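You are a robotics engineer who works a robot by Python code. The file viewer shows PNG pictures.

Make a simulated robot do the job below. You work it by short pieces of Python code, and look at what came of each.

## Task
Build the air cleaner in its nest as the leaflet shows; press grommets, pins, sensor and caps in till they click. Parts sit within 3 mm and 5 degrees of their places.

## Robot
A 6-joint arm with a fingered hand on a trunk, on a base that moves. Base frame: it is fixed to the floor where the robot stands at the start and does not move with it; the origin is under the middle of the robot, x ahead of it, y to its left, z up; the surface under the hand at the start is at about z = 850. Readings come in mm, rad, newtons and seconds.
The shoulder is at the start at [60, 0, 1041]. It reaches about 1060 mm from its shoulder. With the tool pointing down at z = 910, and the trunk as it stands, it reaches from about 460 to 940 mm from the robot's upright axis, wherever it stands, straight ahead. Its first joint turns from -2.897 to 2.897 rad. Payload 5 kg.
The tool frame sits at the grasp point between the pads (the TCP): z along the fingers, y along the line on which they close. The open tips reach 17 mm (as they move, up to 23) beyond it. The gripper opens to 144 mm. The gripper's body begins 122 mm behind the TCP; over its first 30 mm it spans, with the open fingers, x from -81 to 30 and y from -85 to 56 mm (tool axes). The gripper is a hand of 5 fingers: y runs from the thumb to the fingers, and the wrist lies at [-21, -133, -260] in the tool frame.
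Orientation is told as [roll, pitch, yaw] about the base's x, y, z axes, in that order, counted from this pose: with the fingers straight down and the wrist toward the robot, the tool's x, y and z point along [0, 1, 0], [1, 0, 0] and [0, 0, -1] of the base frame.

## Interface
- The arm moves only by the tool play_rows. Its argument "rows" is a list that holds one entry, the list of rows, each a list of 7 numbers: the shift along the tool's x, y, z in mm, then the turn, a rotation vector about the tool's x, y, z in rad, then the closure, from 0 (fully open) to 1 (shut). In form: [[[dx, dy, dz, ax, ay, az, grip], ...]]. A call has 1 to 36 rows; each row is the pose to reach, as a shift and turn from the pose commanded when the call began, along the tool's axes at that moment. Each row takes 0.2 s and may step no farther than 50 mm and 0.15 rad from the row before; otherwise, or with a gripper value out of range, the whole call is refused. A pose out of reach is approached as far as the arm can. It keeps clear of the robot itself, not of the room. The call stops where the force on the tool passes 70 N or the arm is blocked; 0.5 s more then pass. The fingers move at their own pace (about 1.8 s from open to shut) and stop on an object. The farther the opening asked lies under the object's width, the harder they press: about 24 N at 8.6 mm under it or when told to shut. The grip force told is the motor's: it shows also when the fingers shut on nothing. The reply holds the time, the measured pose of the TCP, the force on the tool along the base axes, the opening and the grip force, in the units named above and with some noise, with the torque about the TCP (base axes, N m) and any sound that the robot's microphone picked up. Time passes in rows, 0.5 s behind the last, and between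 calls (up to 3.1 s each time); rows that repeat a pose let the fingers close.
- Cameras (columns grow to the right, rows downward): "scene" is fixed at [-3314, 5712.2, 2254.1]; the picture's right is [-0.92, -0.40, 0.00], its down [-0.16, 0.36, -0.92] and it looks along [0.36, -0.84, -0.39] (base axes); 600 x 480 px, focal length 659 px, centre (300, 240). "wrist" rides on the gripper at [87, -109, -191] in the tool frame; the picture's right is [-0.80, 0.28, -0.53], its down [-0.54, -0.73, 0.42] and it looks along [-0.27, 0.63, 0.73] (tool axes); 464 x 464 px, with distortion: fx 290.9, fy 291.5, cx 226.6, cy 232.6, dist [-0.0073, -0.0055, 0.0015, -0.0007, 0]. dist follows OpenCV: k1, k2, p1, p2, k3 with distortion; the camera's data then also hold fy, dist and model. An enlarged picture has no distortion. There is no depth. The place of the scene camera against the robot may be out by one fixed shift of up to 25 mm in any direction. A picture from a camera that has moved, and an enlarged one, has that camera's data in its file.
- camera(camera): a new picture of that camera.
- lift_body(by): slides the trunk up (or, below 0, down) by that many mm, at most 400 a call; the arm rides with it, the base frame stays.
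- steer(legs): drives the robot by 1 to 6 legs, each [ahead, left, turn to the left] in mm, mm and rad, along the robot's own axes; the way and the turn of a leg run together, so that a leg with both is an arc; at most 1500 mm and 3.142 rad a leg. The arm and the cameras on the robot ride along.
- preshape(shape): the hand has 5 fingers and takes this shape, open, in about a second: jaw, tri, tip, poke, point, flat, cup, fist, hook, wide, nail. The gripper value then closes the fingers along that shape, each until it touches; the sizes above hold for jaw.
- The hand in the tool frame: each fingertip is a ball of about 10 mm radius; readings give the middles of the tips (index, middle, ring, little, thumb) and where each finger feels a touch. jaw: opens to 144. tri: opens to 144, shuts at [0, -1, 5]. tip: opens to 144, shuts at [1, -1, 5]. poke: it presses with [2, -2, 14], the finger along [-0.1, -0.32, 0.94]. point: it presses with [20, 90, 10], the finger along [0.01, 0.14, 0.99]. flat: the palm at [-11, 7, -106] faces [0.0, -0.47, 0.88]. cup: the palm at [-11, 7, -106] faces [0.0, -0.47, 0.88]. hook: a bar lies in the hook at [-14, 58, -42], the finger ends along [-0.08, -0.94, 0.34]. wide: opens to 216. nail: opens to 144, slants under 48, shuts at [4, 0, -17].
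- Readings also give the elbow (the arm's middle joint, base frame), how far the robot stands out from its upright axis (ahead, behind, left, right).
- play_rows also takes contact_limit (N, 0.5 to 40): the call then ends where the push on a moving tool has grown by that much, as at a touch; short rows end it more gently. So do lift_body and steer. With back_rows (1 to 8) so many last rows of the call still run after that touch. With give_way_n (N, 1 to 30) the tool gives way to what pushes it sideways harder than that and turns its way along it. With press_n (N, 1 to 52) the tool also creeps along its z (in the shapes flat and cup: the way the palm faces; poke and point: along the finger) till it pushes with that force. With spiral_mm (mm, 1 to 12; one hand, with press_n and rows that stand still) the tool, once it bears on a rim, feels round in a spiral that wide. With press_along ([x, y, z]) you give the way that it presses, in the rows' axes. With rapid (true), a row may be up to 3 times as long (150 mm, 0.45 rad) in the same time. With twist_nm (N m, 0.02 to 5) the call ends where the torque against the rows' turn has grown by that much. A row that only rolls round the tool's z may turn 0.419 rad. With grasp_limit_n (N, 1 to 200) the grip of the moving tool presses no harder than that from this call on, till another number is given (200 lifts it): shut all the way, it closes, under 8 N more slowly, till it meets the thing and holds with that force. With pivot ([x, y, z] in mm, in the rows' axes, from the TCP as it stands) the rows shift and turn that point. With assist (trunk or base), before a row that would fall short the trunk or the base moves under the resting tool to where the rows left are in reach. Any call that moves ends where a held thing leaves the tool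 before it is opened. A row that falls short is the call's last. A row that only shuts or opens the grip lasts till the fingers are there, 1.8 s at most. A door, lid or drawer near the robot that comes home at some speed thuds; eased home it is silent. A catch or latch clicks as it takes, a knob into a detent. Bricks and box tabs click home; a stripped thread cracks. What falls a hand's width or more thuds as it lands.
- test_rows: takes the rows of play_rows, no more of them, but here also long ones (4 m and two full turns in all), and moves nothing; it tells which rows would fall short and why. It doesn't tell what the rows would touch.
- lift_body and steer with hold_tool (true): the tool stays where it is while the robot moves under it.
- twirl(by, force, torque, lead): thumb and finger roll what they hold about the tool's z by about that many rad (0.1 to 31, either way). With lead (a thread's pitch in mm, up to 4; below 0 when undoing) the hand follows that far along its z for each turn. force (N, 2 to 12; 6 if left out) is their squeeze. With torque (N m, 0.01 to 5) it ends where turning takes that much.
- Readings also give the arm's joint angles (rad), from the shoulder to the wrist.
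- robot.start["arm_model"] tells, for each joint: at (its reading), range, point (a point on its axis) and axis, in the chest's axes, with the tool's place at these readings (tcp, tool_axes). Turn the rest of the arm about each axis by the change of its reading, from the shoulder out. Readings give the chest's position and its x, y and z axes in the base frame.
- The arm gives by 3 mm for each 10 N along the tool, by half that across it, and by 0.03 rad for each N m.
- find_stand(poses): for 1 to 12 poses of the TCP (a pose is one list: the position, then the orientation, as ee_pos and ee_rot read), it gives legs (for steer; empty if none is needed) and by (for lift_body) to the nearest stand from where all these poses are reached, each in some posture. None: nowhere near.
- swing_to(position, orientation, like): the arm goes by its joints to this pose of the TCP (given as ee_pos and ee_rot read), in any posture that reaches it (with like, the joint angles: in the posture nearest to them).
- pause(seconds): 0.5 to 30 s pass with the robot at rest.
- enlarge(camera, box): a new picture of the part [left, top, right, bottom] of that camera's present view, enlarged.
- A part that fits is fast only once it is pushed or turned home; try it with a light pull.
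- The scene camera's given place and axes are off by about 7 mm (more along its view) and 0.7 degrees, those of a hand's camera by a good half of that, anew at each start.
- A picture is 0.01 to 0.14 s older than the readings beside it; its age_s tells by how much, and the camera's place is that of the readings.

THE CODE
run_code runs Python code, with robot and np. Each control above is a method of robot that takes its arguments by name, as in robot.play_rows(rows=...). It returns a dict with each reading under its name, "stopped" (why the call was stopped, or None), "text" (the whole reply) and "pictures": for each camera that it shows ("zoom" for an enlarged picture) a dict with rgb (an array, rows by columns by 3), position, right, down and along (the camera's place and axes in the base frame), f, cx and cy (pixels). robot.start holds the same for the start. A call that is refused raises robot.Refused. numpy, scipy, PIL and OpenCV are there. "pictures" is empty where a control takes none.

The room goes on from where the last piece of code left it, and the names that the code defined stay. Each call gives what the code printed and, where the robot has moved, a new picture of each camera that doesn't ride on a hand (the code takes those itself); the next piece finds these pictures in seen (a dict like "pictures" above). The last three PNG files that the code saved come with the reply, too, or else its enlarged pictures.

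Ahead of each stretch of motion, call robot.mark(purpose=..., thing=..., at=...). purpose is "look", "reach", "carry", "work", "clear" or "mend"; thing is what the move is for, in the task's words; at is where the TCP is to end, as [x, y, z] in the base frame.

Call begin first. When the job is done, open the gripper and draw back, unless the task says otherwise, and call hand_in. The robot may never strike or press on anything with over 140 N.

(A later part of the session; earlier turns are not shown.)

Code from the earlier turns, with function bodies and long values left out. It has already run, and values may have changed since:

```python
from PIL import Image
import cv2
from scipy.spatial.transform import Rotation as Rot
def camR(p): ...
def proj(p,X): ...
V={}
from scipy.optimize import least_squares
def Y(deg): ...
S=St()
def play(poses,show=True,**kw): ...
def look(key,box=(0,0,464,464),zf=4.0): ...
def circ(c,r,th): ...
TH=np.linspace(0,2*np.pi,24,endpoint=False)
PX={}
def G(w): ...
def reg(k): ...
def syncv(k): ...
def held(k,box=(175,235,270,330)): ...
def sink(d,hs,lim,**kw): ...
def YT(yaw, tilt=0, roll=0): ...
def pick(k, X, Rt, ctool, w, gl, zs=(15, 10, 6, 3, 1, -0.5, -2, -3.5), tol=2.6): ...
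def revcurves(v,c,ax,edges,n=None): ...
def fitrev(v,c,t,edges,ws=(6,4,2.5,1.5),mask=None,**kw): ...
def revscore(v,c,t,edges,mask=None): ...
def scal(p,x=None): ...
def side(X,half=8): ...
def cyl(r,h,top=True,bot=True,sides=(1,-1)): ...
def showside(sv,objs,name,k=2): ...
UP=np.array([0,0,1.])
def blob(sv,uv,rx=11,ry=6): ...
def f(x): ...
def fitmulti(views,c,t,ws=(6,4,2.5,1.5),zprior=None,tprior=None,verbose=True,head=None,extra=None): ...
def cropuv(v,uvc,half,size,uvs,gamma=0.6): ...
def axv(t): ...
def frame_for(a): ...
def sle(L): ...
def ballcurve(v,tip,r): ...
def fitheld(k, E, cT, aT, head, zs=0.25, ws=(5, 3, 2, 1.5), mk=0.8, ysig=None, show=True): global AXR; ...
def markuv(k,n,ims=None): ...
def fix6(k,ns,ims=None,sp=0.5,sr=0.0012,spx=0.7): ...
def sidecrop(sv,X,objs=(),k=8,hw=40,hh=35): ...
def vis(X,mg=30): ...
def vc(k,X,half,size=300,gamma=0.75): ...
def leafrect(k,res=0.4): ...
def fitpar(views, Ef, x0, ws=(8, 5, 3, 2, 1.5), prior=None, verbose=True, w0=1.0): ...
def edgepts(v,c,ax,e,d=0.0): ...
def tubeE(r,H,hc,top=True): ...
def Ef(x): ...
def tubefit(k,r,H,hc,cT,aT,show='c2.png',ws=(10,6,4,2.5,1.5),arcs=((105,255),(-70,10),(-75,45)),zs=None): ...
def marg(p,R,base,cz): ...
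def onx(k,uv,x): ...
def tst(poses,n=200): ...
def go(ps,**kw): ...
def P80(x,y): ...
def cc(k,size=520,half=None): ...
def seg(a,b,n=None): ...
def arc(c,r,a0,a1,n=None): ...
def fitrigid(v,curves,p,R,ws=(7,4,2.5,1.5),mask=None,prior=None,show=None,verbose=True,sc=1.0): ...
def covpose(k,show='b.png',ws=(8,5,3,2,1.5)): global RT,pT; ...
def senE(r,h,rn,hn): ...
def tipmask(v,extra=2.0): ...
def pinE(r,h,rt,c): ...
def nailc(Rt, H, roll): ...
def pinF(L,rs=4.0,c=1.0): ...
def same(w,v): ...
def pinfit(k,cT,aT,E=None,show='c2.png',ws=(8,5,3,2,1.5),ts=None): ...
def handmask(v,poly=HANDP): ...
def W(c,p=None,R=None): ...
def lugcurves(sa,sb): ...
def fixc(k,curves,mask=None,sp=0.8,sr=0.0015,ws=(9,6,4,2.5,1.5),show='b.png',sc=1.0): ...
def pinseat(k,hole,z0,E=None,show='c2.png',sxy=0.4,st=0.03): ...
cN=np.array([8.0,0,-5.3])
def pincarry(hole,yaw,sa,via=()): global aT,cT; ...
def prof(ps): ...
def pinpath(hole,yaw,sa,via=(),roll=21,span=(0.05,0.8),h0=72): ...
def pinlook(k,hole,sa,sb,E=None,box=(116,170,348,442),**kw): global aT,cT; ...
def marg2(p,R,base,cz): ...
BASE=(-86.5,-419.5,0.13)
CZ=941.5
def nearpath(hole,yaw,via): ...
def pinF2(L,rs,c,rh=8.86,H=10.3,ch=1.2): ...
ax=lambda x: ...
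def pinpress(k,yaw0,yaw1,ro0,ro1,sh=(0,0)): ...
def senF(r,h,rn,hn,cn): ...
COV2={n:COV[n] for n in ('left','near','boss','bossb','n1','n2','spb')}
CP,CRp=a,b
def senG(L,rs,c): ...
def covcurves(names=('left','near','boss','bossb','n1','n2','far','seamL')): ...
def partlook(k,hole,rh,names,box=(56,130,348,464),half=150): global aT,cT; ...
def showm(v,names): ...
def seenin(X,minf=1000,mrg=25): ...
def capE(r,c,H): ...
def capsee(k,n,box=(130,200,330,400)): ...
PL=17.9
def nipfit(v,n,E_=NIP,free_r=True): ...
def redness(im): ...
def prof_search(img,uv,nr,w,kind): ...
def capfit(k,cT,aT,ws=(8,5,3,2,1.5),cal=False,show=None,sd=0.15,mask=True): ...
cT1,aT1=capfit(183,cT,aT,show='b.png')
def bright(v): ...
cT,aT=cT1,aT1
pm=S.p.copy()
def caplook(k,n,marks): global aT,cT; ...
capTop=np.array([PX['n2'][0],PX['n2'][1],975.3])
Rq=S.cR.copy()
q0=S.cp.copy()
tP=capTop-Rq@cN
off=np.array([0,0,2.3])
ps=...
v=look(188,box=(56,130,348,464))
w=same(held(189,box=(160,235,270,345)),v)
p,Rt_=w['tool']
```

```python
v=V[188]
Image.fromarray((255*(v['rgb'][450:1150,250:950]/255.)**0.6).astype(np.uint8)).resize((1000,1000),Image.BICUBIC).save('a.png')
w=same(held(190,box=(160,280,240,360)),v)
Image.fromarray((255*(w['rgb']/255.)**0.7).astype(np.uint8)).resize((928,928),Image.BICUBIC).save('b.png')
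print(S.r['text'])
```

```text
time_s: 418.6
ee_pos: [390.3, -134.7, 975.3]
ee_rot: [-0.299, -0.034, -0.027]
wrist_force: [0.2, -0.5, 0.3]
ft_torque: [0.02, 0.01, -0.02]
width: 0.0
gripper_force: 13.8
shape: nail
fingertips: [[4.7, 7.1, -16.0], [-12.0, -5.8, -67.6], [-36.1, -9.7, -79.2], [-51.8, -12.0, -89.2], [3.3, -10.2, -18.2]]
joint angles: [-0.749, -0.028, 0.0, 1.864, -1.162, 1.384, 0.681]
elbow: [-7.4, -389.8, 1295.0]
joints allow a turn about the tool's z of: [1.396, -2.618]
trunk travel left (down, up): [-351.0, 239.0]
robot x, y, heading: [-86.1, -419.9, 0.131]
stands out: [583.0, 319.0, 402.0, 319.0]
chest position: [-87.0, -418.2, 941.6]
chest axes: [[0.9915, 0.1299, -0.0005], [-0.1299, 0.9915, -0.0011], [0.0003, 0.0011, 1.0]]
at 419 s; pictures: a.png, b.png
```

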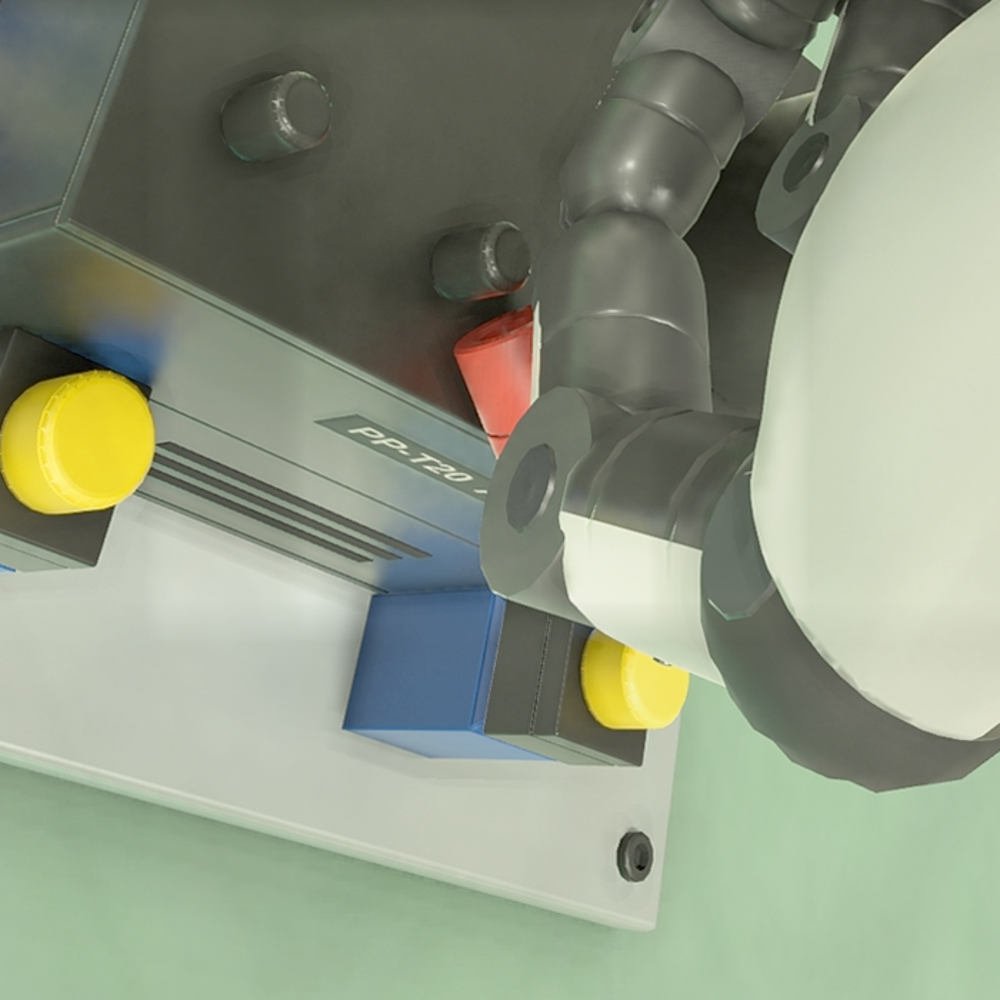

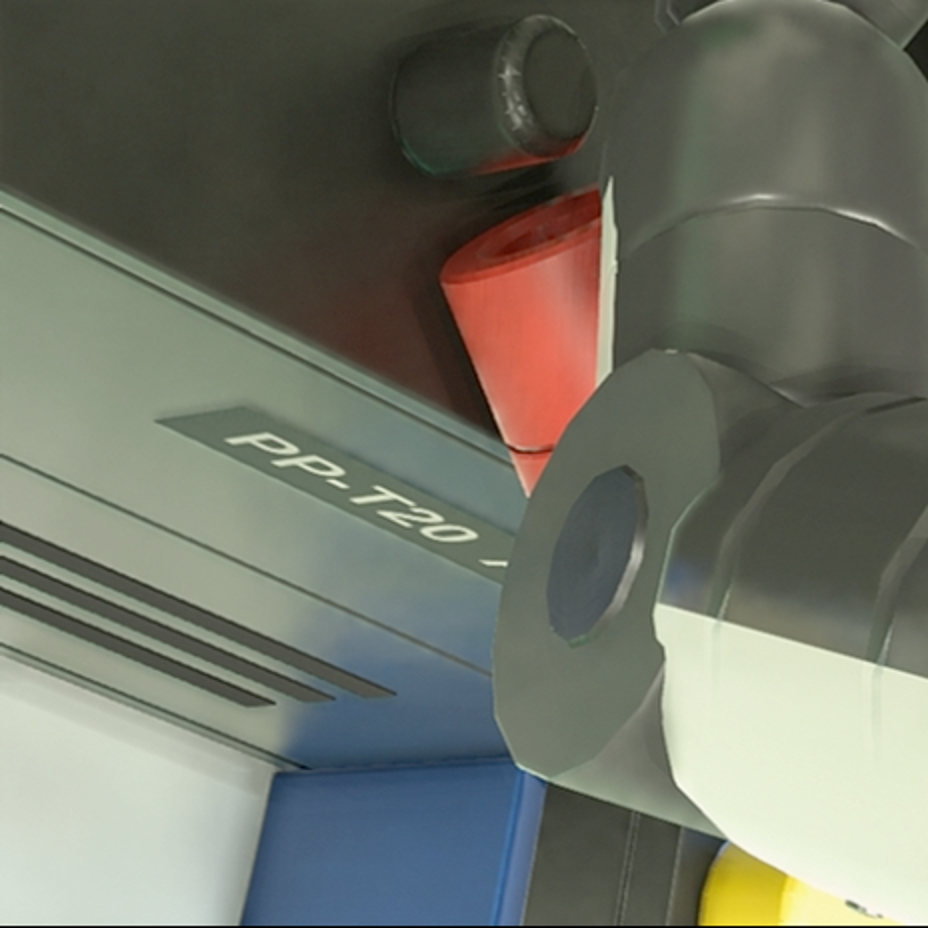

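```python
w=V[190]; ZL=956.3+8.75
uvm=np.array([[441,272],[470,240],[520,213],[570,196],[598,190],[460,282],[500,276],[550,256],[598,228]])/2.
uvs=np.array([[445,288],[475,365],[503,437],[527,492]])/2.
def lyc(x):
    a=np.array([np.cos(x[2]),np.sin(x[2]),0]); return np.array([x[0],x[1],ZL]),a   # mouth centre, axis toward the closed end
def ring3(c,a,r,n=360):
    u=np.cross(a,UP); u/=np.linalg.norm(u); t=np.linspace(0,2*np.pi,n); return c+r*(np.cos(t)[:,None]*u+np.sin(t)[:,None]*np.cross(u,a))
def res(x):
    c,a=lyc(x); M=proj(w,ring3(c,a,8.75,1440)); e=[np.linalg.norm(M-q,axis=1).min() for q in uvm]
    for q in uvs:
        d=np.array(w['along'])+np.array(w['right'])*(q[0]-w['cx'])/w['f']+np.array(w['down'])*(q[1]-w['cy'])/w['f']; n=np.cross(d,a); n/=np.linalg.norm(n)
        e.append((abs((c-w['position'])@n)-8.75)*7.5)
    e.append(np.linalg.norm(proj(w,ring3(c+12.5*a,a,8.75,1440))-np.array([530,451])/2,axis=1).min())
    return np.array(e)
s=least_squares(res,[380,-130,np.radians(200)]); xl=s.x; print(xl[:2].round(2),np.degrees(xl[2]).round(1),s.fun.round(1))
c,a=lyc(xl)
Rc_=Rot.from_euler('z',7.85,degrees=True).as_matrix()
for h in (0,9,17.9): print(h,(c+h*a).round(1),(Rc_.T@(c+h*a-CP)).round(1))
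print(COV2['near'][0][[0,-1]],COV2['left'][0][[0,-1]])
pts_=np.vstack([ring3(c+h*a,a,r,60) for h,r in ((0,8.75),(0,5.3),(12.5,8.75),(17.9,7.5))]+[W(COV2['near'])[0]])
Image.fromarray(cropuv(w,np.array([232,232.]),232,928,proj(w,pts_),0.7)).save('a.png')
```

```text
[ 383.41 -132.2 ] 233.4 [ 0.2  0.9  0.8  1.   2.6  1.1  1.4  0.6  4.   0.6  0.2 -0.2 -1.8  0.4]
0 [ 383.4 -132.2  965. ] [-37.9  24.4  48.1]
9 [ 378.  -139.4  965. ] [-44.2  18.   48.1]
17.9 [ 372.7 -146.6  965. ] [-50.5  11.6  48.1]
[[-50.  -85.   39.2]
 [-50.   86.   39.2]] [[-46.   90.   39.2]
 [ 46.   90.   39.2]]
at 419 s; pictures: a.png
```

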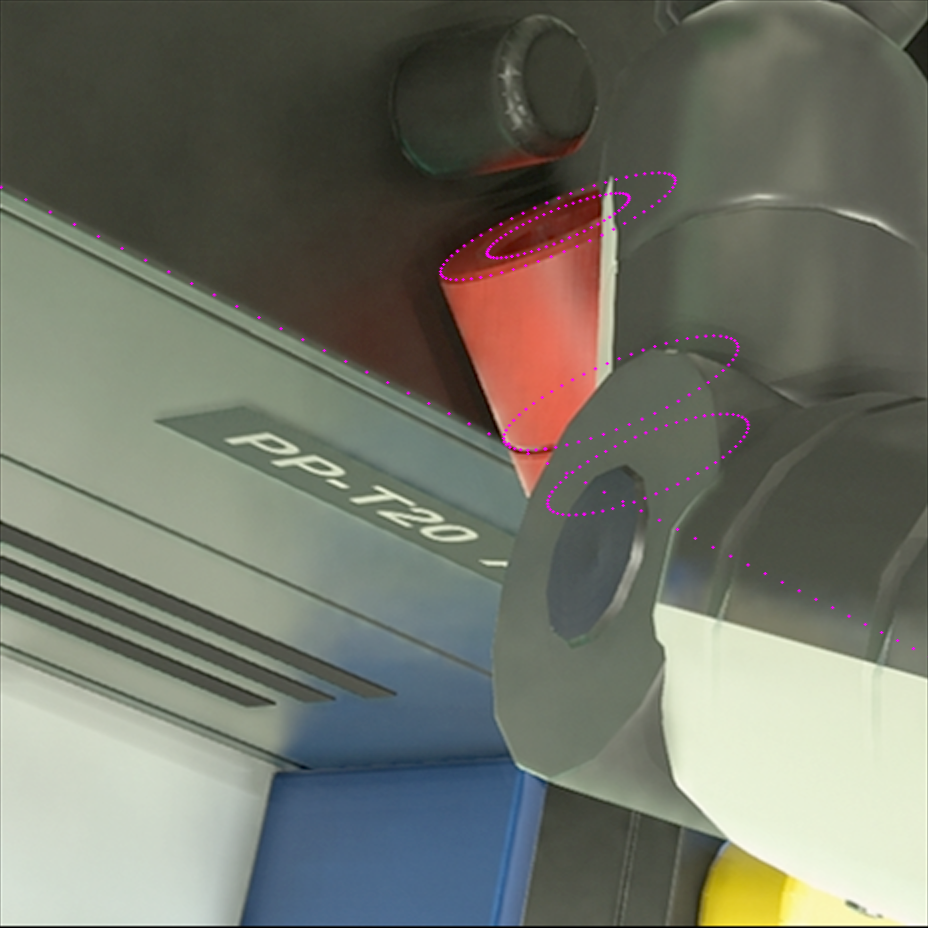

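```python
for k,v in V.items():
    T=v.get('tips')
    if T is not None and v['rgb'].shape[0]>600 and T[0][2]>-10: print(k,np.round(T[0]).tolist(),np.round(T[1]).tolist(),np.round(T[4]).tolist(),v['rgb'].shape[:2],end=' | ')
v=V[182]
Image.fromarray((255*(v['rgb'][30:760,560:1168]/255.)**0.6).astype(np.uint8)).resize((1216,1460),Image.BICUBIC).save('a.png')
print(v['rgb'].shape)
```

```text
1 [10.0, 82.0, 5.0] [-15.0, 82.0, 6.0] [0.0, -83.0, 3.0] (1856, 1856) | 2 [10.0, 82.0, 5.0] [-15.0, 82.0, 6.0] [0.0, -83.0, 3.0] (1856, 1856) | 3 [8.0, 74.0, 4.0] [-16.0, 76.0, 5.0] [0.0, -76.0, 6.0] (1256, 1200) | 4 [8.0, 56.0, 6.0] [-16.0, 56.0, 6.0] [0.0, -60.0, 4.0] (1856, 1856) | 5 [8.0, 56.0, 6.0] [-16.0, 56.0, 6.0] [0.0, -60.0, 4.0] (1856, 1856) | 6 [-0.0, 78.0, 5.0] [-13.0, -4.0, -65.0] [-0.0, -83.0, 3.0] (1856, 1856) | 74 [12.0, 80.0, 5.0] [-13.0, 72.0, 6.0] [0.0, -82.0, 4.0] (1856, 1856) | 75 [12.0, 37.0, 5.0] [-13.0, 37.0, 6.0] [-1.0, -40.0, 4.0] (928, 928) | 76 [12.0, 19.0, 6.0] [-12.0, 19.0, 6.0] [-0.0, -25.0, 4.0] (928, 928) | 77 [12.0, 19.0, 6.0] [-12.0, 19.0, 6.0] [-0.0, -25.0, 4.0] (1208, 1088) | 78 [12.0, 19.0, 6.0] [-12.0, 19.0, 6.0] [0.0, -25.0, 5.0] (1208, 1088) | 79 [13.0, 34.0, 6.0] [-12.0, 34.0, 6.0] [0.0, -35.0, 5.0] (1208, 1088) | 80 [13.0, 44.0, 6.0] [-12.0, 44.0, 6.0] [-2.0, -46.0, 4.0] (1856, 1856) | 81 [12.0, 33.0, 6.0] [-11.0, 35.0, 5.0] [-0.0, -36.0, 5.0] (1208, 1088) | 82 [12.0, 20.0, 6.0] [-13.0, 21.0, 5.0] [-1.0, -24.0, 4.0] (928, 928) | 83 [13.0, 19.0, 6.0] [-12.0, 22.0, 5.0] [-1.0, -24.0, 4.0] (1208, 1168) | 84 [12.0, 19.0, 5.0] [-12.0, 21.0, 5.0] [-1.0, -25.0, 4.0] (1208, 1168) | 85 [12.0, 52.0, 6.0] [-12.0, 51.0, 6.0] [0.0, -53.0, 4.0] (1208, 1088) | 86 [12.0, 32.0, 5.0] [-12.0, 34.0, 6.0] [-0.0, -35.0, 4.0] (928, 968) | 87 [12.0, 32.0, 5.0] [-12.0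, 34.0, 6.0] [-0.0, -35.0, 4.0] (1208, 1168) | 88 [12.0, 32.0, 5.0] [-12.0, 34.0, 6.0] [-0.0, -35.0, 4.0] (1208, 1168) | 89 [12.0, 32.0, 5.0] [-12.0, 32.0, 5.0] [-0.0, -35.0, 4.0] (1208, 1168) | 90 [14.0, 52.0, 5.0] [-13.0, 52.0, 5.0] [0.0, -52.0, 4.0] (1328, 1088) | 92 [12.0, 33.0, 5.0] [-12.0, 34.0, 6.0] [0.0, -36.0, 4.0] (928, 968) | 94 [13.0, 33.0, 6.0] [-12.0, 34.0, 6.0] [0.0, -36.0, 4.0] (1208, 1168) | 95 [13.0, 33.0, 6.0] [-11.0, 32.0, 5.0] [0.0, -36.0, 4.0] (1208, 1168) | 96 [13.0, 75.0, 6.0] [-12.0, 74.0, 6.0] [0.0, -76.0, 4.0] (1168, 1088) | 97 [12.0, 66.0, 6.0] [-12.0, 66.0, 6.0] [0.0, -67.0, 5.0] (1208, 1168) | 98 [12.0, 57.0, 6.0] [-12.0, 57.0, 5.0] [-1.0, -58.0, 4.0] (1208, 1168) | 99 [12.0, 57.0, 6.0] [-12.0, 57.0, 5.0] [-1.0, -58.0, 4.0] (1376, 1312) | 100 [12.0, 57.0, 6.0] [-12.0, 57.0, 5.0] [-1.0, -58.0, 4.0] (1376, 1312) | 101 [12.0, 56.0, 7.0] [-12.0, 56.0, 5.0] [-1.0, -58.0, 4.0] (1376, 1312) | 102 [0.0, 82.0, 4.0] [-13.0, -4.0, -66.0] [1.0, -83.0, 4.0] (1328, 1248) | 103 [-1.0, 23.0, 7.0] [-12.0, -6.0, -68.0] [0.0, -27.0, 4.0] (928, 928) | 105 [0.0, 24.0, 5.0] [-12.0, -5.0, -67.0] [0.0, -25.0, 4.0] (928, 928) | 107 [0.0, 24.0, 5.0] [-12.0, -5.0, -67.0] [-0.0, -25.0, 4.0] (928, 928) | (1336, 1168, 3)
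at 419 s; pictures: a.png
```

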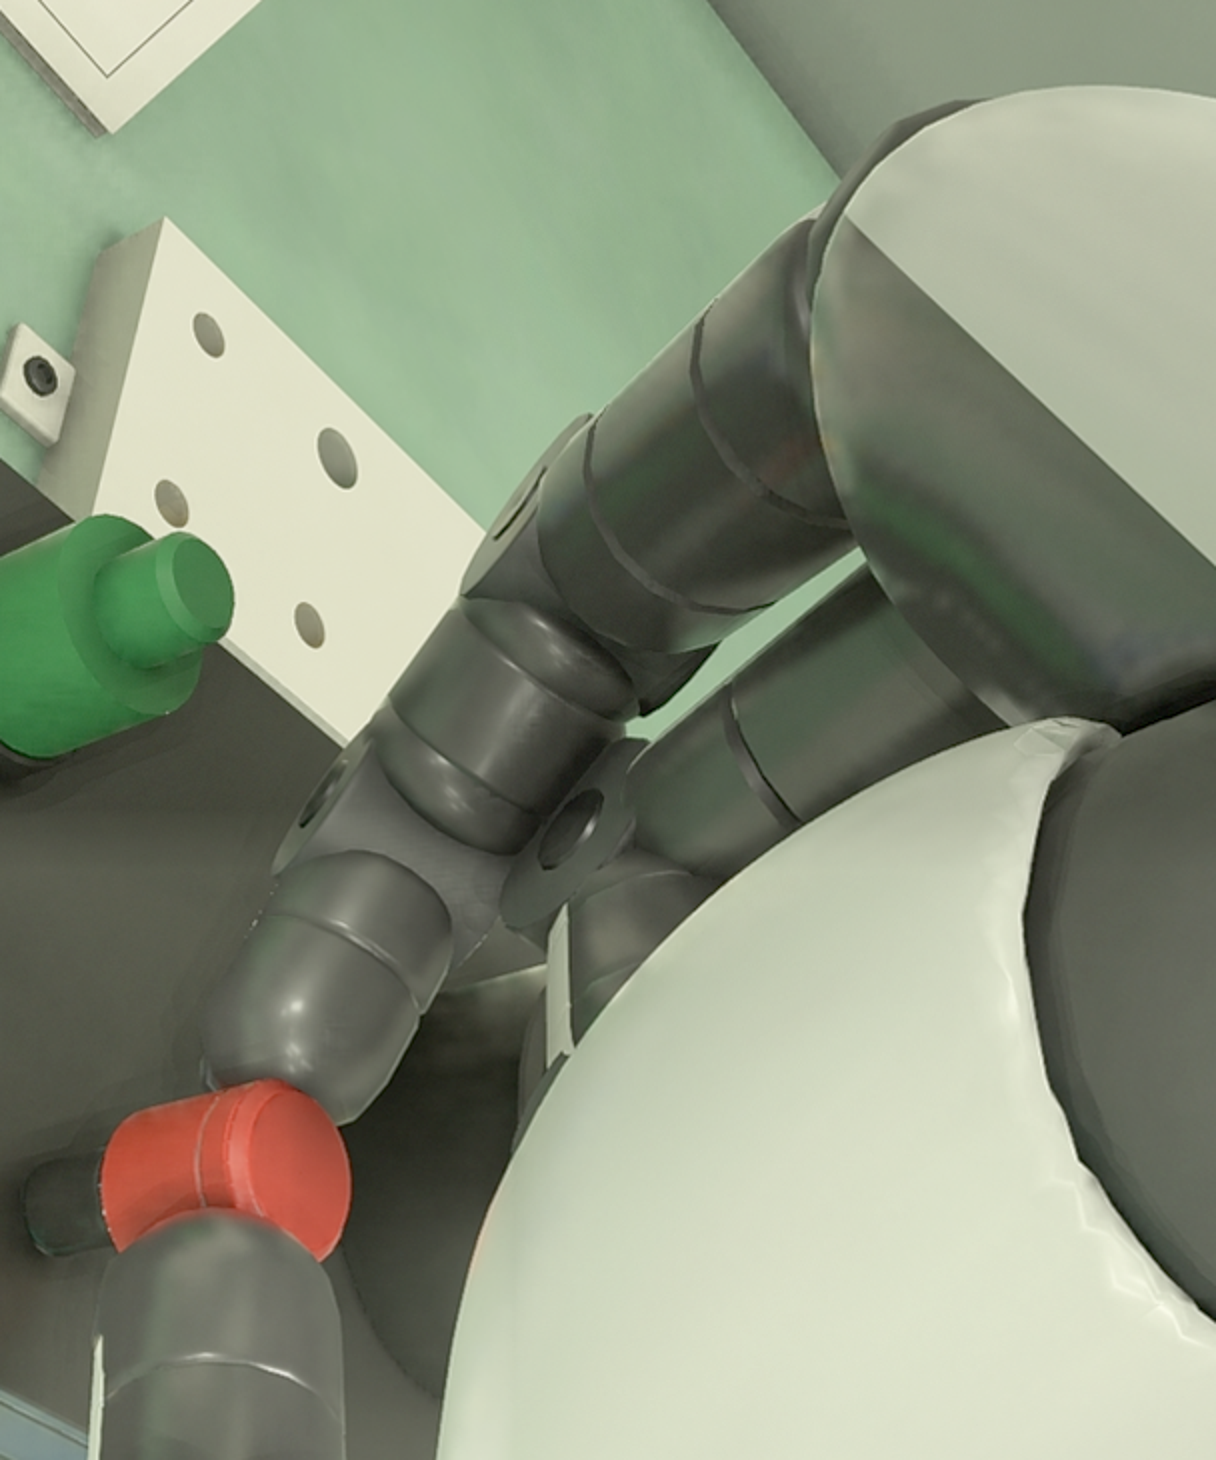

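```python
def toolcrop(k,uvbox=(170,130,330,400),s=3):
    v=V[k]; p,Rt_=v['tool']; out=[]
    # re-render in a common virtual camera aligned with the mount
    v0=V[182]; p0_,R0_=v0['tool']; Rc0=R0_.T@camR(v0); Rc=Rt_.T@camR(v)
    K0=np.array([[v0['f'],0,v0['cx']],[0,v0['f'],v0['cy']],[0,0,1]]); K=np.array([[v['f'],0,v['cx']],[0,v['f'],v['cy']],[0,0,1]])
    H=K@Rc.T@Rc0@np.linalg.inv(K0)
    im=cv2.warpPerspective(v['rgb'],H,(1168,1336),flags=cv2.WARP_INVERSE_MAP|cv2.INTER_LINEAR)
    return (255*(im[130:1100,480:1100]/255.)**0.6).astype(np.uint8)
Image.fromarray(np.hstack([toolcrop(k) for k in (77,105,182)])).save('a.png')
```

```text
at 419 s; pictures: a.png
```

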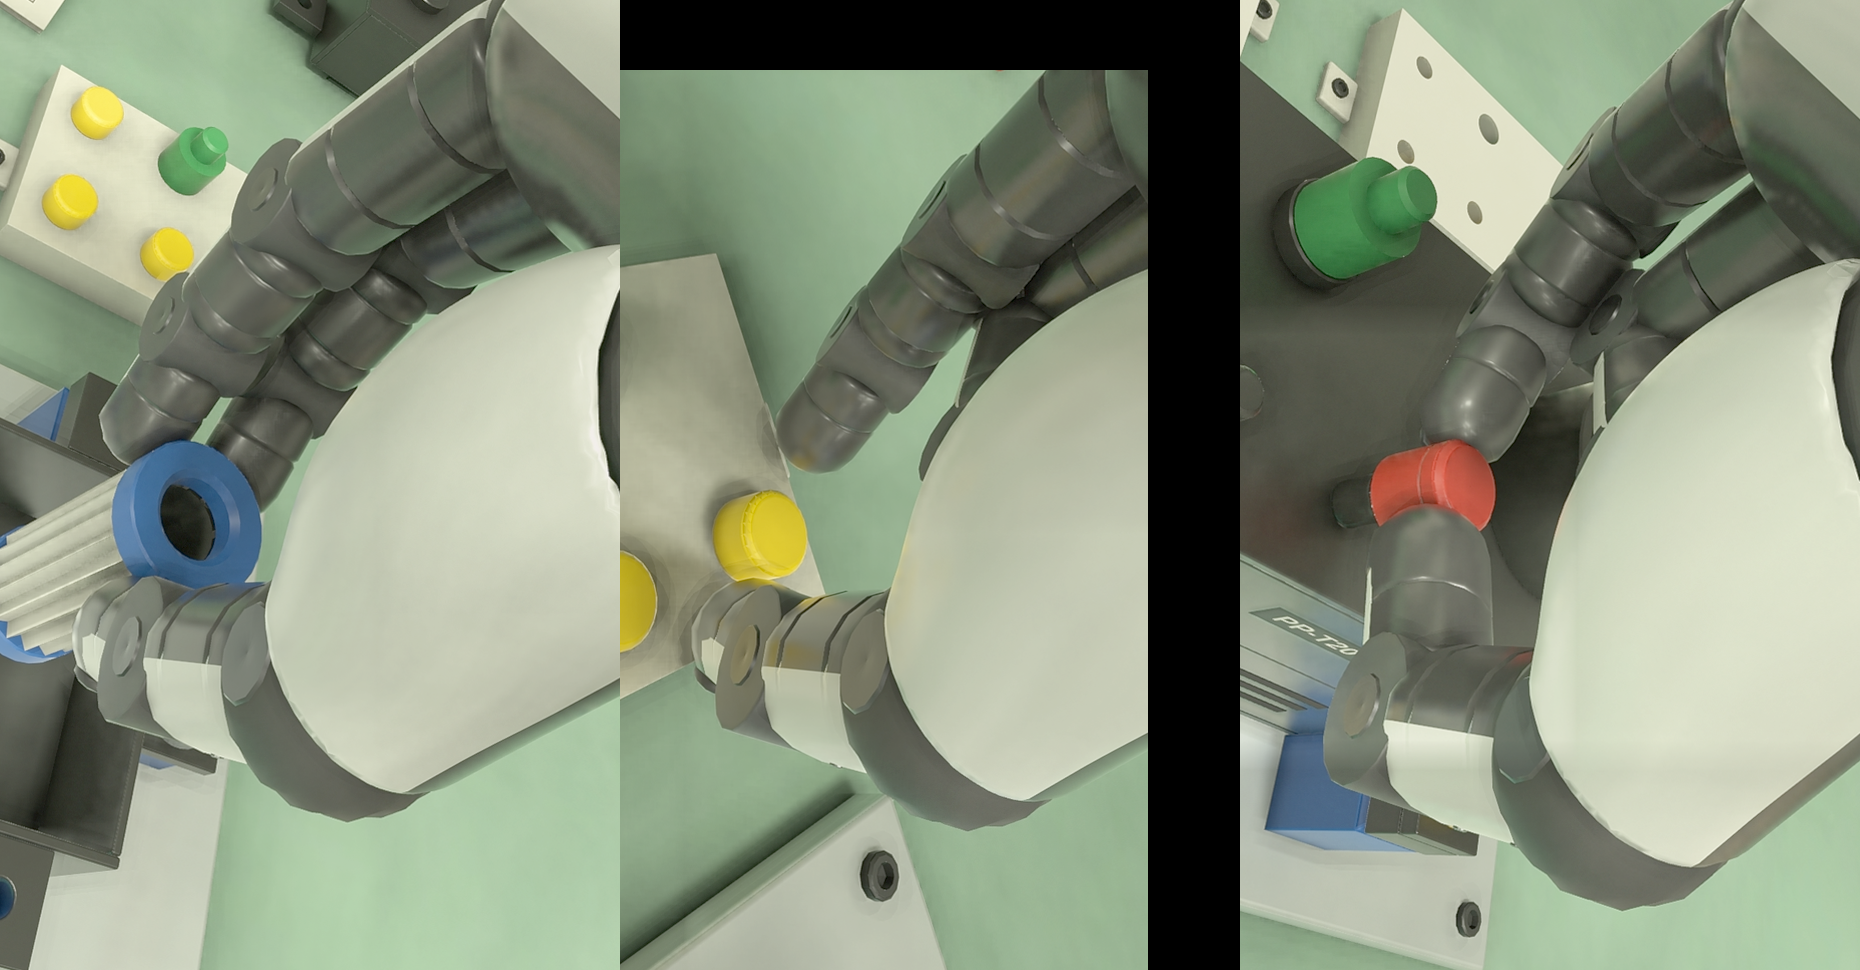

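```python
def toolimg(k):
    v=V[k]; p,Rt_=v['tool']; v0=V[182]; p0_,Rz_=v0['tool']; Rc0=Rz_.T@camR(v0); Rc=Rt_.T@camR(v)
    K0=np.array([[v0['f'],0,v0['cx']],[0,v0['f'],v0['cy']+200],[0,0,1]]); K=np.array([[v['f'],0,v['cx']],[0,v['f'],v['cy']],[0,0,1]])
    im=cv2.warpPerspective(v['rgb'],K@Rc.T@Rc0@np.linalg.inv(K0),(1168,1536),flags=cv2.WARP_INVERSE_MAP|cv2.INTER_LINEAR)
    return (255*(im/255.)**0.55).astype(np.uint8)
ks=(74,97,87,77,102,105,178,188)
T_=[toolimg(k)[200:800,560:1010].copy() for k in ks]
for t,k in zip(T_,ks): cv2.putText(t,str(k),(5,20),0,0.7,(255,0,0),2)
Image.fromarray(np.vstack([np.hstack(T_[:4]),np.hstack(T_[4:])])).save('a.png')
for k in ks: print(k,V[k]['tips'])
```

```text
74 [[11.7, 80.3, 4.6], [-13.0, 72.1, 5.5], [-35.6, -9.5, -78.5], [-51.5, -11.7, -88.5], [0.1, -82.2, 3.7]]
97 [[11.5, 65.6, 5.9], [-11.6, 65.8, 5.9], [-35.2, -10.0, -79.4], [-52.2, -12.4, -87.1], [0.4, -67.3, 5.1]]
87 [[11.5, 31.8, 5.2], [-12.5, 33.8, 5.7], [-36.2, -6.9, -93.3], [-52.3, -8.0, -99.7], [-0.2, -35.4, 3.5]]
77 [[12.2, 19.2, 6.0], [-11.9, 19.1, 5.8], [-36.1, -6.2, -93.5], [-52.1, -8.3, -100.0], [-0.3, -25.1, 3.8]]
102 [[0.0, 81.5, 4.1], [-12.9, -4.2, -65.5], [-34.4, -10.4, -79.5], [-51.1, -12.5, -87.9], [0.7, -82.7, 3.5]]
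105 [[0.1, 24.2, 5.3], [-12.1, -4.8, -66.6], [-34.1, -10.0, -78.0], [-52.1, -11.4, -88.3], [0.5, -25.2, 4.2]]
178 [[3.8, 26.2, -16.1], [-12.4, -5.0, -67.5], [-35.3, -10.0, -77.5], [-50.6, -11.2, -88.2], [3.1, -27.2, -17.7]]
188 [[4.7, 7.1, -16.0], [-12.0, -5.8, -67.6], [-36.1, -9.7, -79.2], [-51.8, -12.0, -89.2], [3.3, -10.2, -18.2]]
at 419 s; pictures: a.png
```

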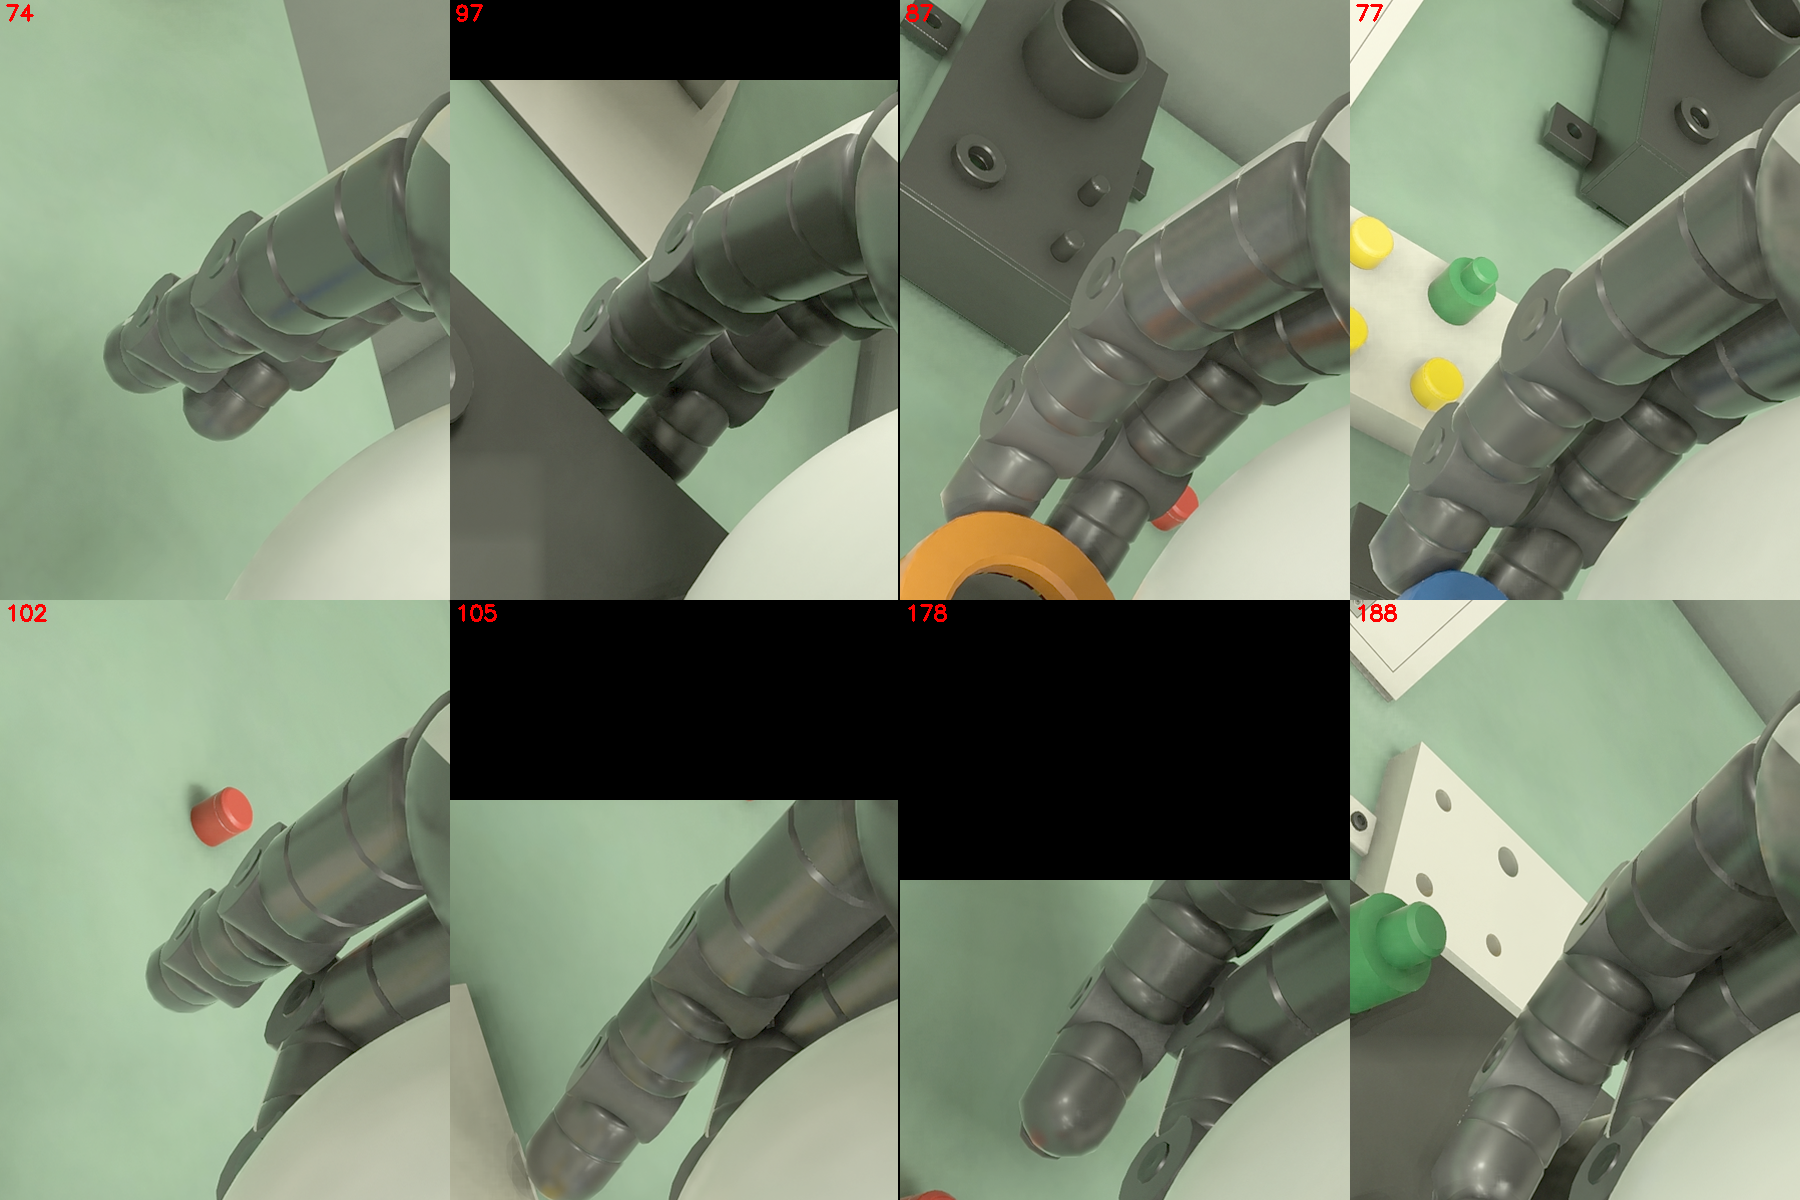

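```python
HO={74:((148,315),(223,263)),97:((144,315),(228,233)),87:((103,398),(203,275)),77:((83,447),(184,317)),102:((186,325),(246,268)),105:((142,453),(233,330)),178:((183,390),None),188:((144,457),(247,310)),182:((155,433),(260,283))}
v0=V[182]; p0_,Rz_=v0['tool']; Rc0=Rz_.T@camR(v0); tc0=Rz_.T@(v0['position']-p0_); print(tc0)
def tproj(X):
    q=Rc0.T@(np.array(X)-tc0); return np.array([v0['f']*q[0]/q[2]+v0['cx']-560,v0['f']*q[1]/q[2]+v0['cy']])
def fing(gl,q,order):
    M=gl[:3]; L=gl[3:6]; ab,f1,f2,f3=q; X=np.array([1,0,0.]); f0=np.array([0,0.88,0.47]); n0=np.array([0,-0.47,0.88])
    Rf=lambda a:Rot.from_rotvec(X*a).as_matrix(); Rb=Rot.from_rotvec(n0*ab).as_matrix(); R1=Rf(f1)@Rb if order else Rb@Rf(f1)
    Rg=Rot.from_rotvec(gl[8]*f0).as_matrix(); R1=Rg@R1
    P=M+L[0]*R1@f0; D=P+L[1]*R1@Rf(f2)@f0; T=D+L[2]*R1@Rf(f2+f3)@f0; return P,D,T,R1@X
for order in (0,1):
    def f(x):
        gl=x[:9]; e=[(gl[6]-10.5)/0.7,(gl[7]-11.5)/0.7,gl[8]/0.15,(gl[0]-18)/6,(gl[3]-48)/6]
        for i,(k,(d_,p_)) in enumerate(HO.items()):
            P,D,T,n=fing(gl,x[9+4*i:13+4*i],order); e+=list((T-V[k]['tips'][0])/0.6)+list((tproj(D+n*gl[6])-d_)/2)
            if p_: e+=list((tproj(P+n*gl[7])-p_)/2)
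        return np.array(e)
    s=least_squares(f,np.r_[18,45,-85,48,30,22,10.5,11.5,0,np.tile([0,0.9,0.5,0.3],len(HO))]); gl=s.x[:9]; print(order,gl.round(1),'cost',s.cost.round(1))
    for i,k in enumerate(HO):
        P,D,T,n=fing(gl,s.x[9+4*i:13+4*i],order); print(k,'PIP',P.round(0),'DIP',D.round(0),'tip',T.round(0),s.x[9+4*i:13+4*i].round(2))
```

```text
[  86.93395526 -112.36840181 -194.3158308 ]
0 [ 11.4  31.6 -53.3  31.1  37.5  22.5   9.9   9.3  -0.1] cost 88.7
74 PIP [ 15.  62. -50.] DIP [ 12.  73. -14.] tip [11. 81.  6.] [-0.05 -0.4   1.2  -0.1 ]
97 PIP [ 16.  62. -55.] DIP [ 15.  68. -18.] tip [13. 66.  4.] [-0.1  -0.55  1.46  0.29]
87 PIP [ 17.  61. -45.] DIP [13. 49. -9.] tip [ 9. 32.  5.] [-0.16 -0.23  1.62  0.55]
77 PIP [ 29.  50. -36.] DIP [27. 36. -1.] tip [15. 18.  5.] [ 2.51  3.   -1.31 -0.93]
102 PIP [ 10.  62. -51.] DIP [  3.  75. -16.] tip [-1. 82.  5.] [ 0.11 -0.41  1.16  0.02]
105 PIP [  3.  58. -39.] DIP [-3. 45. -4.] tip [-1. 24.  5.] [0.26 0.05 1.39 0.82]
178 PIP [ 10.  60. -64.] DIP [  5.  42. -32.] tip [  4.  26. -16.] [ 0.22 -0.83  2.44  0.25]
188 PIP [  3.  60. -44.] DIP [  4.  28. -23.] tip [  6.   7. -16.] [ 0.28 -0.12  2.22  0.23]
182 PIP [  5.  62. -50.] DIP [  3.  38. -21.] tip [  5.  16. -16.] [ 0.25 -0.33  2.11  0.66]
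1 [ 15.4  13.3 -86.8  60.4  37.   21.7  10.7  11.3  -0. ] cost 30.5
74 PIP [ 13.  60. -49.] DIP [ 11.  71. -14.] tip [11. 81.  5.] [ 0.03  0.18  0.6  -0.15]
97 PIP [ 14.  63. -53.] DIP [ 13.  68. -17.] tip [13. 66.  5.] [0.02 0.1  0.85 0.23]
87 PIP [ 14.  57. -46.] DIP [ 13.  46. -11.] tip [12. 32.  5.] [0.02 0.26 1.13 0.43]
77 PIP [ 13.  51. -40.] DIP [11. 36. -6.] tip [11. 18.  6.] [0.03 0.4  1.09 0.54]
102 PIP [  7.  61. -51.] DIP [  3.  73. -16.] tip [ 0. 81.  4.] [ 0.13  0.16  0.57 -0.03]
105 PIP [  3.  53. -43.] DIP [-1. 41. -8.] tip [-1. 24.  5.] [0.2  0.35 1.06 0.58]
178 PIP [  3.  65. -58.] DIP [  2.  45. -27.] tip [  4.  26. -16.] [0.21 0.02 1.62 0.5 ]
188 PIP [  3.  56. -47.] DIP [  3.  28. -23.] tip [  5.   8. -16.] [0.2  0.26 1.69 0.39]
182 PIP [  3.  60. -50.] DIP [  3.  37. -22.] tip [  5.  16. -16.] [0.2  0.18 1.57 0.63]
at 419 s; pictures: none, as the robot has not moved
```

```python
print([ (j['range']) for j in robot.start['arm_model']['joints']] if 'joints' in robot.start['arm_model'] else robot.start['arm_model'].keys())
cL,aL=lyc(xl)
def Rlie(rp,phi,skew=0,hd=None):
    hd=np.degrees(xl[2]) if hd is None else hd; a=np.array([np.cos(np.radians(hd)),np.sin(np.radians(hd)),0]); Rb=YT(hd-270+skew,0,rp)
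    for sg in (1,-1):
        Rq=Rot.from_rotvec(a*np.radians(phi)*sg).as_matrix()@Rb
        if Rq[2,1]*phi>=0: return Rq
cP=np.array([0.2,-1.0,4.8])
for rp in (-35,-45,-55,-60):
    Rq=Rlie(rp,20); pq=cL+13*aL-Rq@cP
    print(rp,'wrist',(pq+Rq@[-21,-133,-260]).round(0),[ (cz,marg2(pq,Rq,BASE,cz)) for cz in (641,741,841,941.5,1041,1141)], marg(pq,Rq,BASE,CZ)[1].round(2))
for yaw in (-36,-25,-15):
  for rf in (30,40):
    Rq=YT(yaw,0,rf); pq=PX['n2']+[0,0,10]; print('place',yaw,rf,[ (cz,marg2(pq,Rq,BASE,cz)) for cz in (741,841,941.5,1041)], marg(pq,Rq,BASE,CZ)[1].round(2))
```

```text
dict_keys(['at', 'range', 'point', 'axis', 'slides', 'tcp', 'tool_axes'])
-35 wrist [ 119. -163. 1112.] [(641, 0.19), (741, 0.08), (841, 0.1), (941.5, 0.11), (1041, 0.0), (1141, -0.03)] [-0.91 -0.35  0.    2.46 -1.7   1.2   2.26]
-45 wrist [ 108. -196. 1082.] [(641, -0.04), (741, -0.14), (841, -0.09), (941.5, -0.02), (1041, -0.14), (1141, -0.24)] [-0.89 -0.4   0.    2.57 -1.87  1.1   2.55]
-55 wrist [ 103. -225. 1046.] [(641, -0.24), (741, -0.32), (841, -0.22), (941.5, -0.17), (1041, -0.28), (1141, -0.43)] [-0.87 -0.36  0.    2.57 -1.99  1.08  2.76]
-60 wrist [ 102. -238. 1027.] [(641, -0.33), (741, -0.39), (841, -0.04), (941.5, -0.24), (1041, -0.37), (1141, -0.35)] [-0.87 -0.32  0.    2.57 -2.08  1.1   2.88]
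place -36 30 [(741, -0.14), (841, 0.22), (941.5, 0.59), (1041, 0.86)] [-0.75  0.42  0.    1.33 -1.52  2.27  0.49]
place -36 40 [(741, -0.27), (841, -0.07), (941.5, 0.33), (1041, 0.63)] [-0.75  0.55  0.    1.19 -1.76  2.53  0.18]
place -25 30 [(741, 0.02), (841, 0.51), (941.5, 0.8), (1041, 0.96)] [-0.78  0.33  0.    1.45 -1.44  2.06  0.52]
place -25 40 [(741, -0.1), (841, 0.26), (941.5, 0.59), (1041, 0.83)] [-0.8   0.46  0.    1.33 -1.62  2.28  0.29]
place -15 30 [(741, 0.4), (841, 0.73), (941.5, 0.98), (1041, 0.85)] [-0.8   0.25  0.    1.56 -1.39  1.88  0.52]
place -15 40 [(741, 0.17), (841, 0.54), (941.5, 0.79), (1041, 0.96)] [-0.83  0.37  0.    1.46 -1.54  2.07  0.34]
at 419 s; pictures: none, as the robot has not moved
```

```python
Rq=Rlie(-62,20); POS=[(cL+13*aL-Rq@cP,Rq),(cL+13*aL-Rq@cP+[0,0,40],Rq),(PX['n2']+[0,0,5],YT(-22,0,28)),(PX['redL']+[0,0,-10],YT(48,0,20)),(PX['n1']+[0,0,5],YT(48,0,20)),(np.array([410,214,890.]),Y(45)),(PX['cspig']+[0,0,30],Y(25))]
out=[]
for dx in (-80,-130,-180):
  for dy in (-60,0,60,120,180):
    b=(BASE[0]+dx,BASE[1]+dy,BASE[2])
    m=[marg2(p,R_,b,CZ) for p,R_ in POS]; print(dx,dy,m, marg(POS[0][0],POS[0][1],b,CZ)[1].round(2))
sc=seen['scene']
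z=robot.enlarge(camera='scene',box=[180,90,380,250])['pictures']['zoom']
im=cv2.resize(z['rgb'],None,fx=2,fy=2,interpolation=cv2.INTER_CUBIC)
for bb,col in (((BASE[0],BASE[1]),(255,255,0)),((BASE[0]-130,BASE[1]+60),(255,0,255))):
    for q in proj(z,circ(np.array([bb[0],bb[1],0.]),330,TH))*2: cv2.circle(im,(int(q[0]),int(q[1])),2,col,-1)
Image.fromarray(im).save('a.png')
```

```text
-80 -60 [-0.17, -0.09, 0.8, 0.78, 0.86, 0.56, 0.92] [-0.77 -0.14  0.    2.44 -2.23  1.03  3.  ]
-80 0 [-0.21, -0.13, 0.95, 1.06, 0.74, 0.97, 0.84] [-0.66 -0.29  0.    2.54 -2.23  0.91  3.  ]
-80 60 [-0.26, -0.18, 1.07, 1.26, 0.64, 1.22, 0.8] [-0.49 -0.39  0.    2.57 -2.2   0.71  3.  ]
-80 120 [-0.28, -0.21, 0.94, 1.12, 0.56, 1.12, 0.77] [-0.01 -0.34  0.    2.57  2.86  0.47 -2.14]
-80 180 [-0.29, -0.22, 0.83, 1.0, 0.51, 0.97, 0.77] [ 0.26 -0.34  0.    2.57  2.24  0.6  -1.71]
-130 -60 [-0.2, -0.13, 0.77, 0.17, 0.99, -0.05, 1.07] [-0.68 -0.05  0.    2.32 -2.24  0.94  3.  ]
-130 0 [-0.25, -0.18, 0.94, 0.79, 0.86, 0.71, 1.0] [-0.57 -0.17  0.    2.41 -2.23  0.82  3.  ]
-130 60 [-0.17, -0.18, 1.08, 1.03, 0.77, 1.02, 0.95] [-0.1  -0.14  0.    2.57  2.86  0.83 -2.31]
-130 120 [-0.1, -0.06, 1.1, 1.21, 0.69, 1.24, 0.93] [-0.01 -0.2   0.    2.57  2.86  0.72 -2.27]
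-130 180 [-0.11, -0.05, 0.98, 1.2, 0.64, 1.13, 0.93] [ 0.2  -0.21  0.    2.57  2.53  0.74 -2.05]
-180 -60 [-0.23, -0.16, 0.45, -0.13, 1.14, -0.16, 1.26] [-0.59  0.05  0.    2.19 -2.24  0.85  3.  ]
-180 0 [-0.25, -0.21, 0.86, -0.01, 1.01, -0.02, 1.18] [-0.16  0.05  0.    2.4   2.86  0.89 -2.32]
-180 60 [-0.14, -0.15, 1.06, 0.72, 0.91, 0.76, 1.13] [-0.08 -0.02  0.    2.46  2.86  0.85 -2.32]
-180 120 [-0.03, -0.04, 1.19, 0.95, 0.84, 1.02, 1.1] [-0.   -0.08  0.    2.49  2.86  0.81 -2.31]
-180 180 [0.06, 0.1, 1.15, 1.1, 0.79, 1.21, 1.1] [ 0.17 -0.1   0.    2.51  2.63  0.83 -2.17]
at 419 s; pictures: a.png
```

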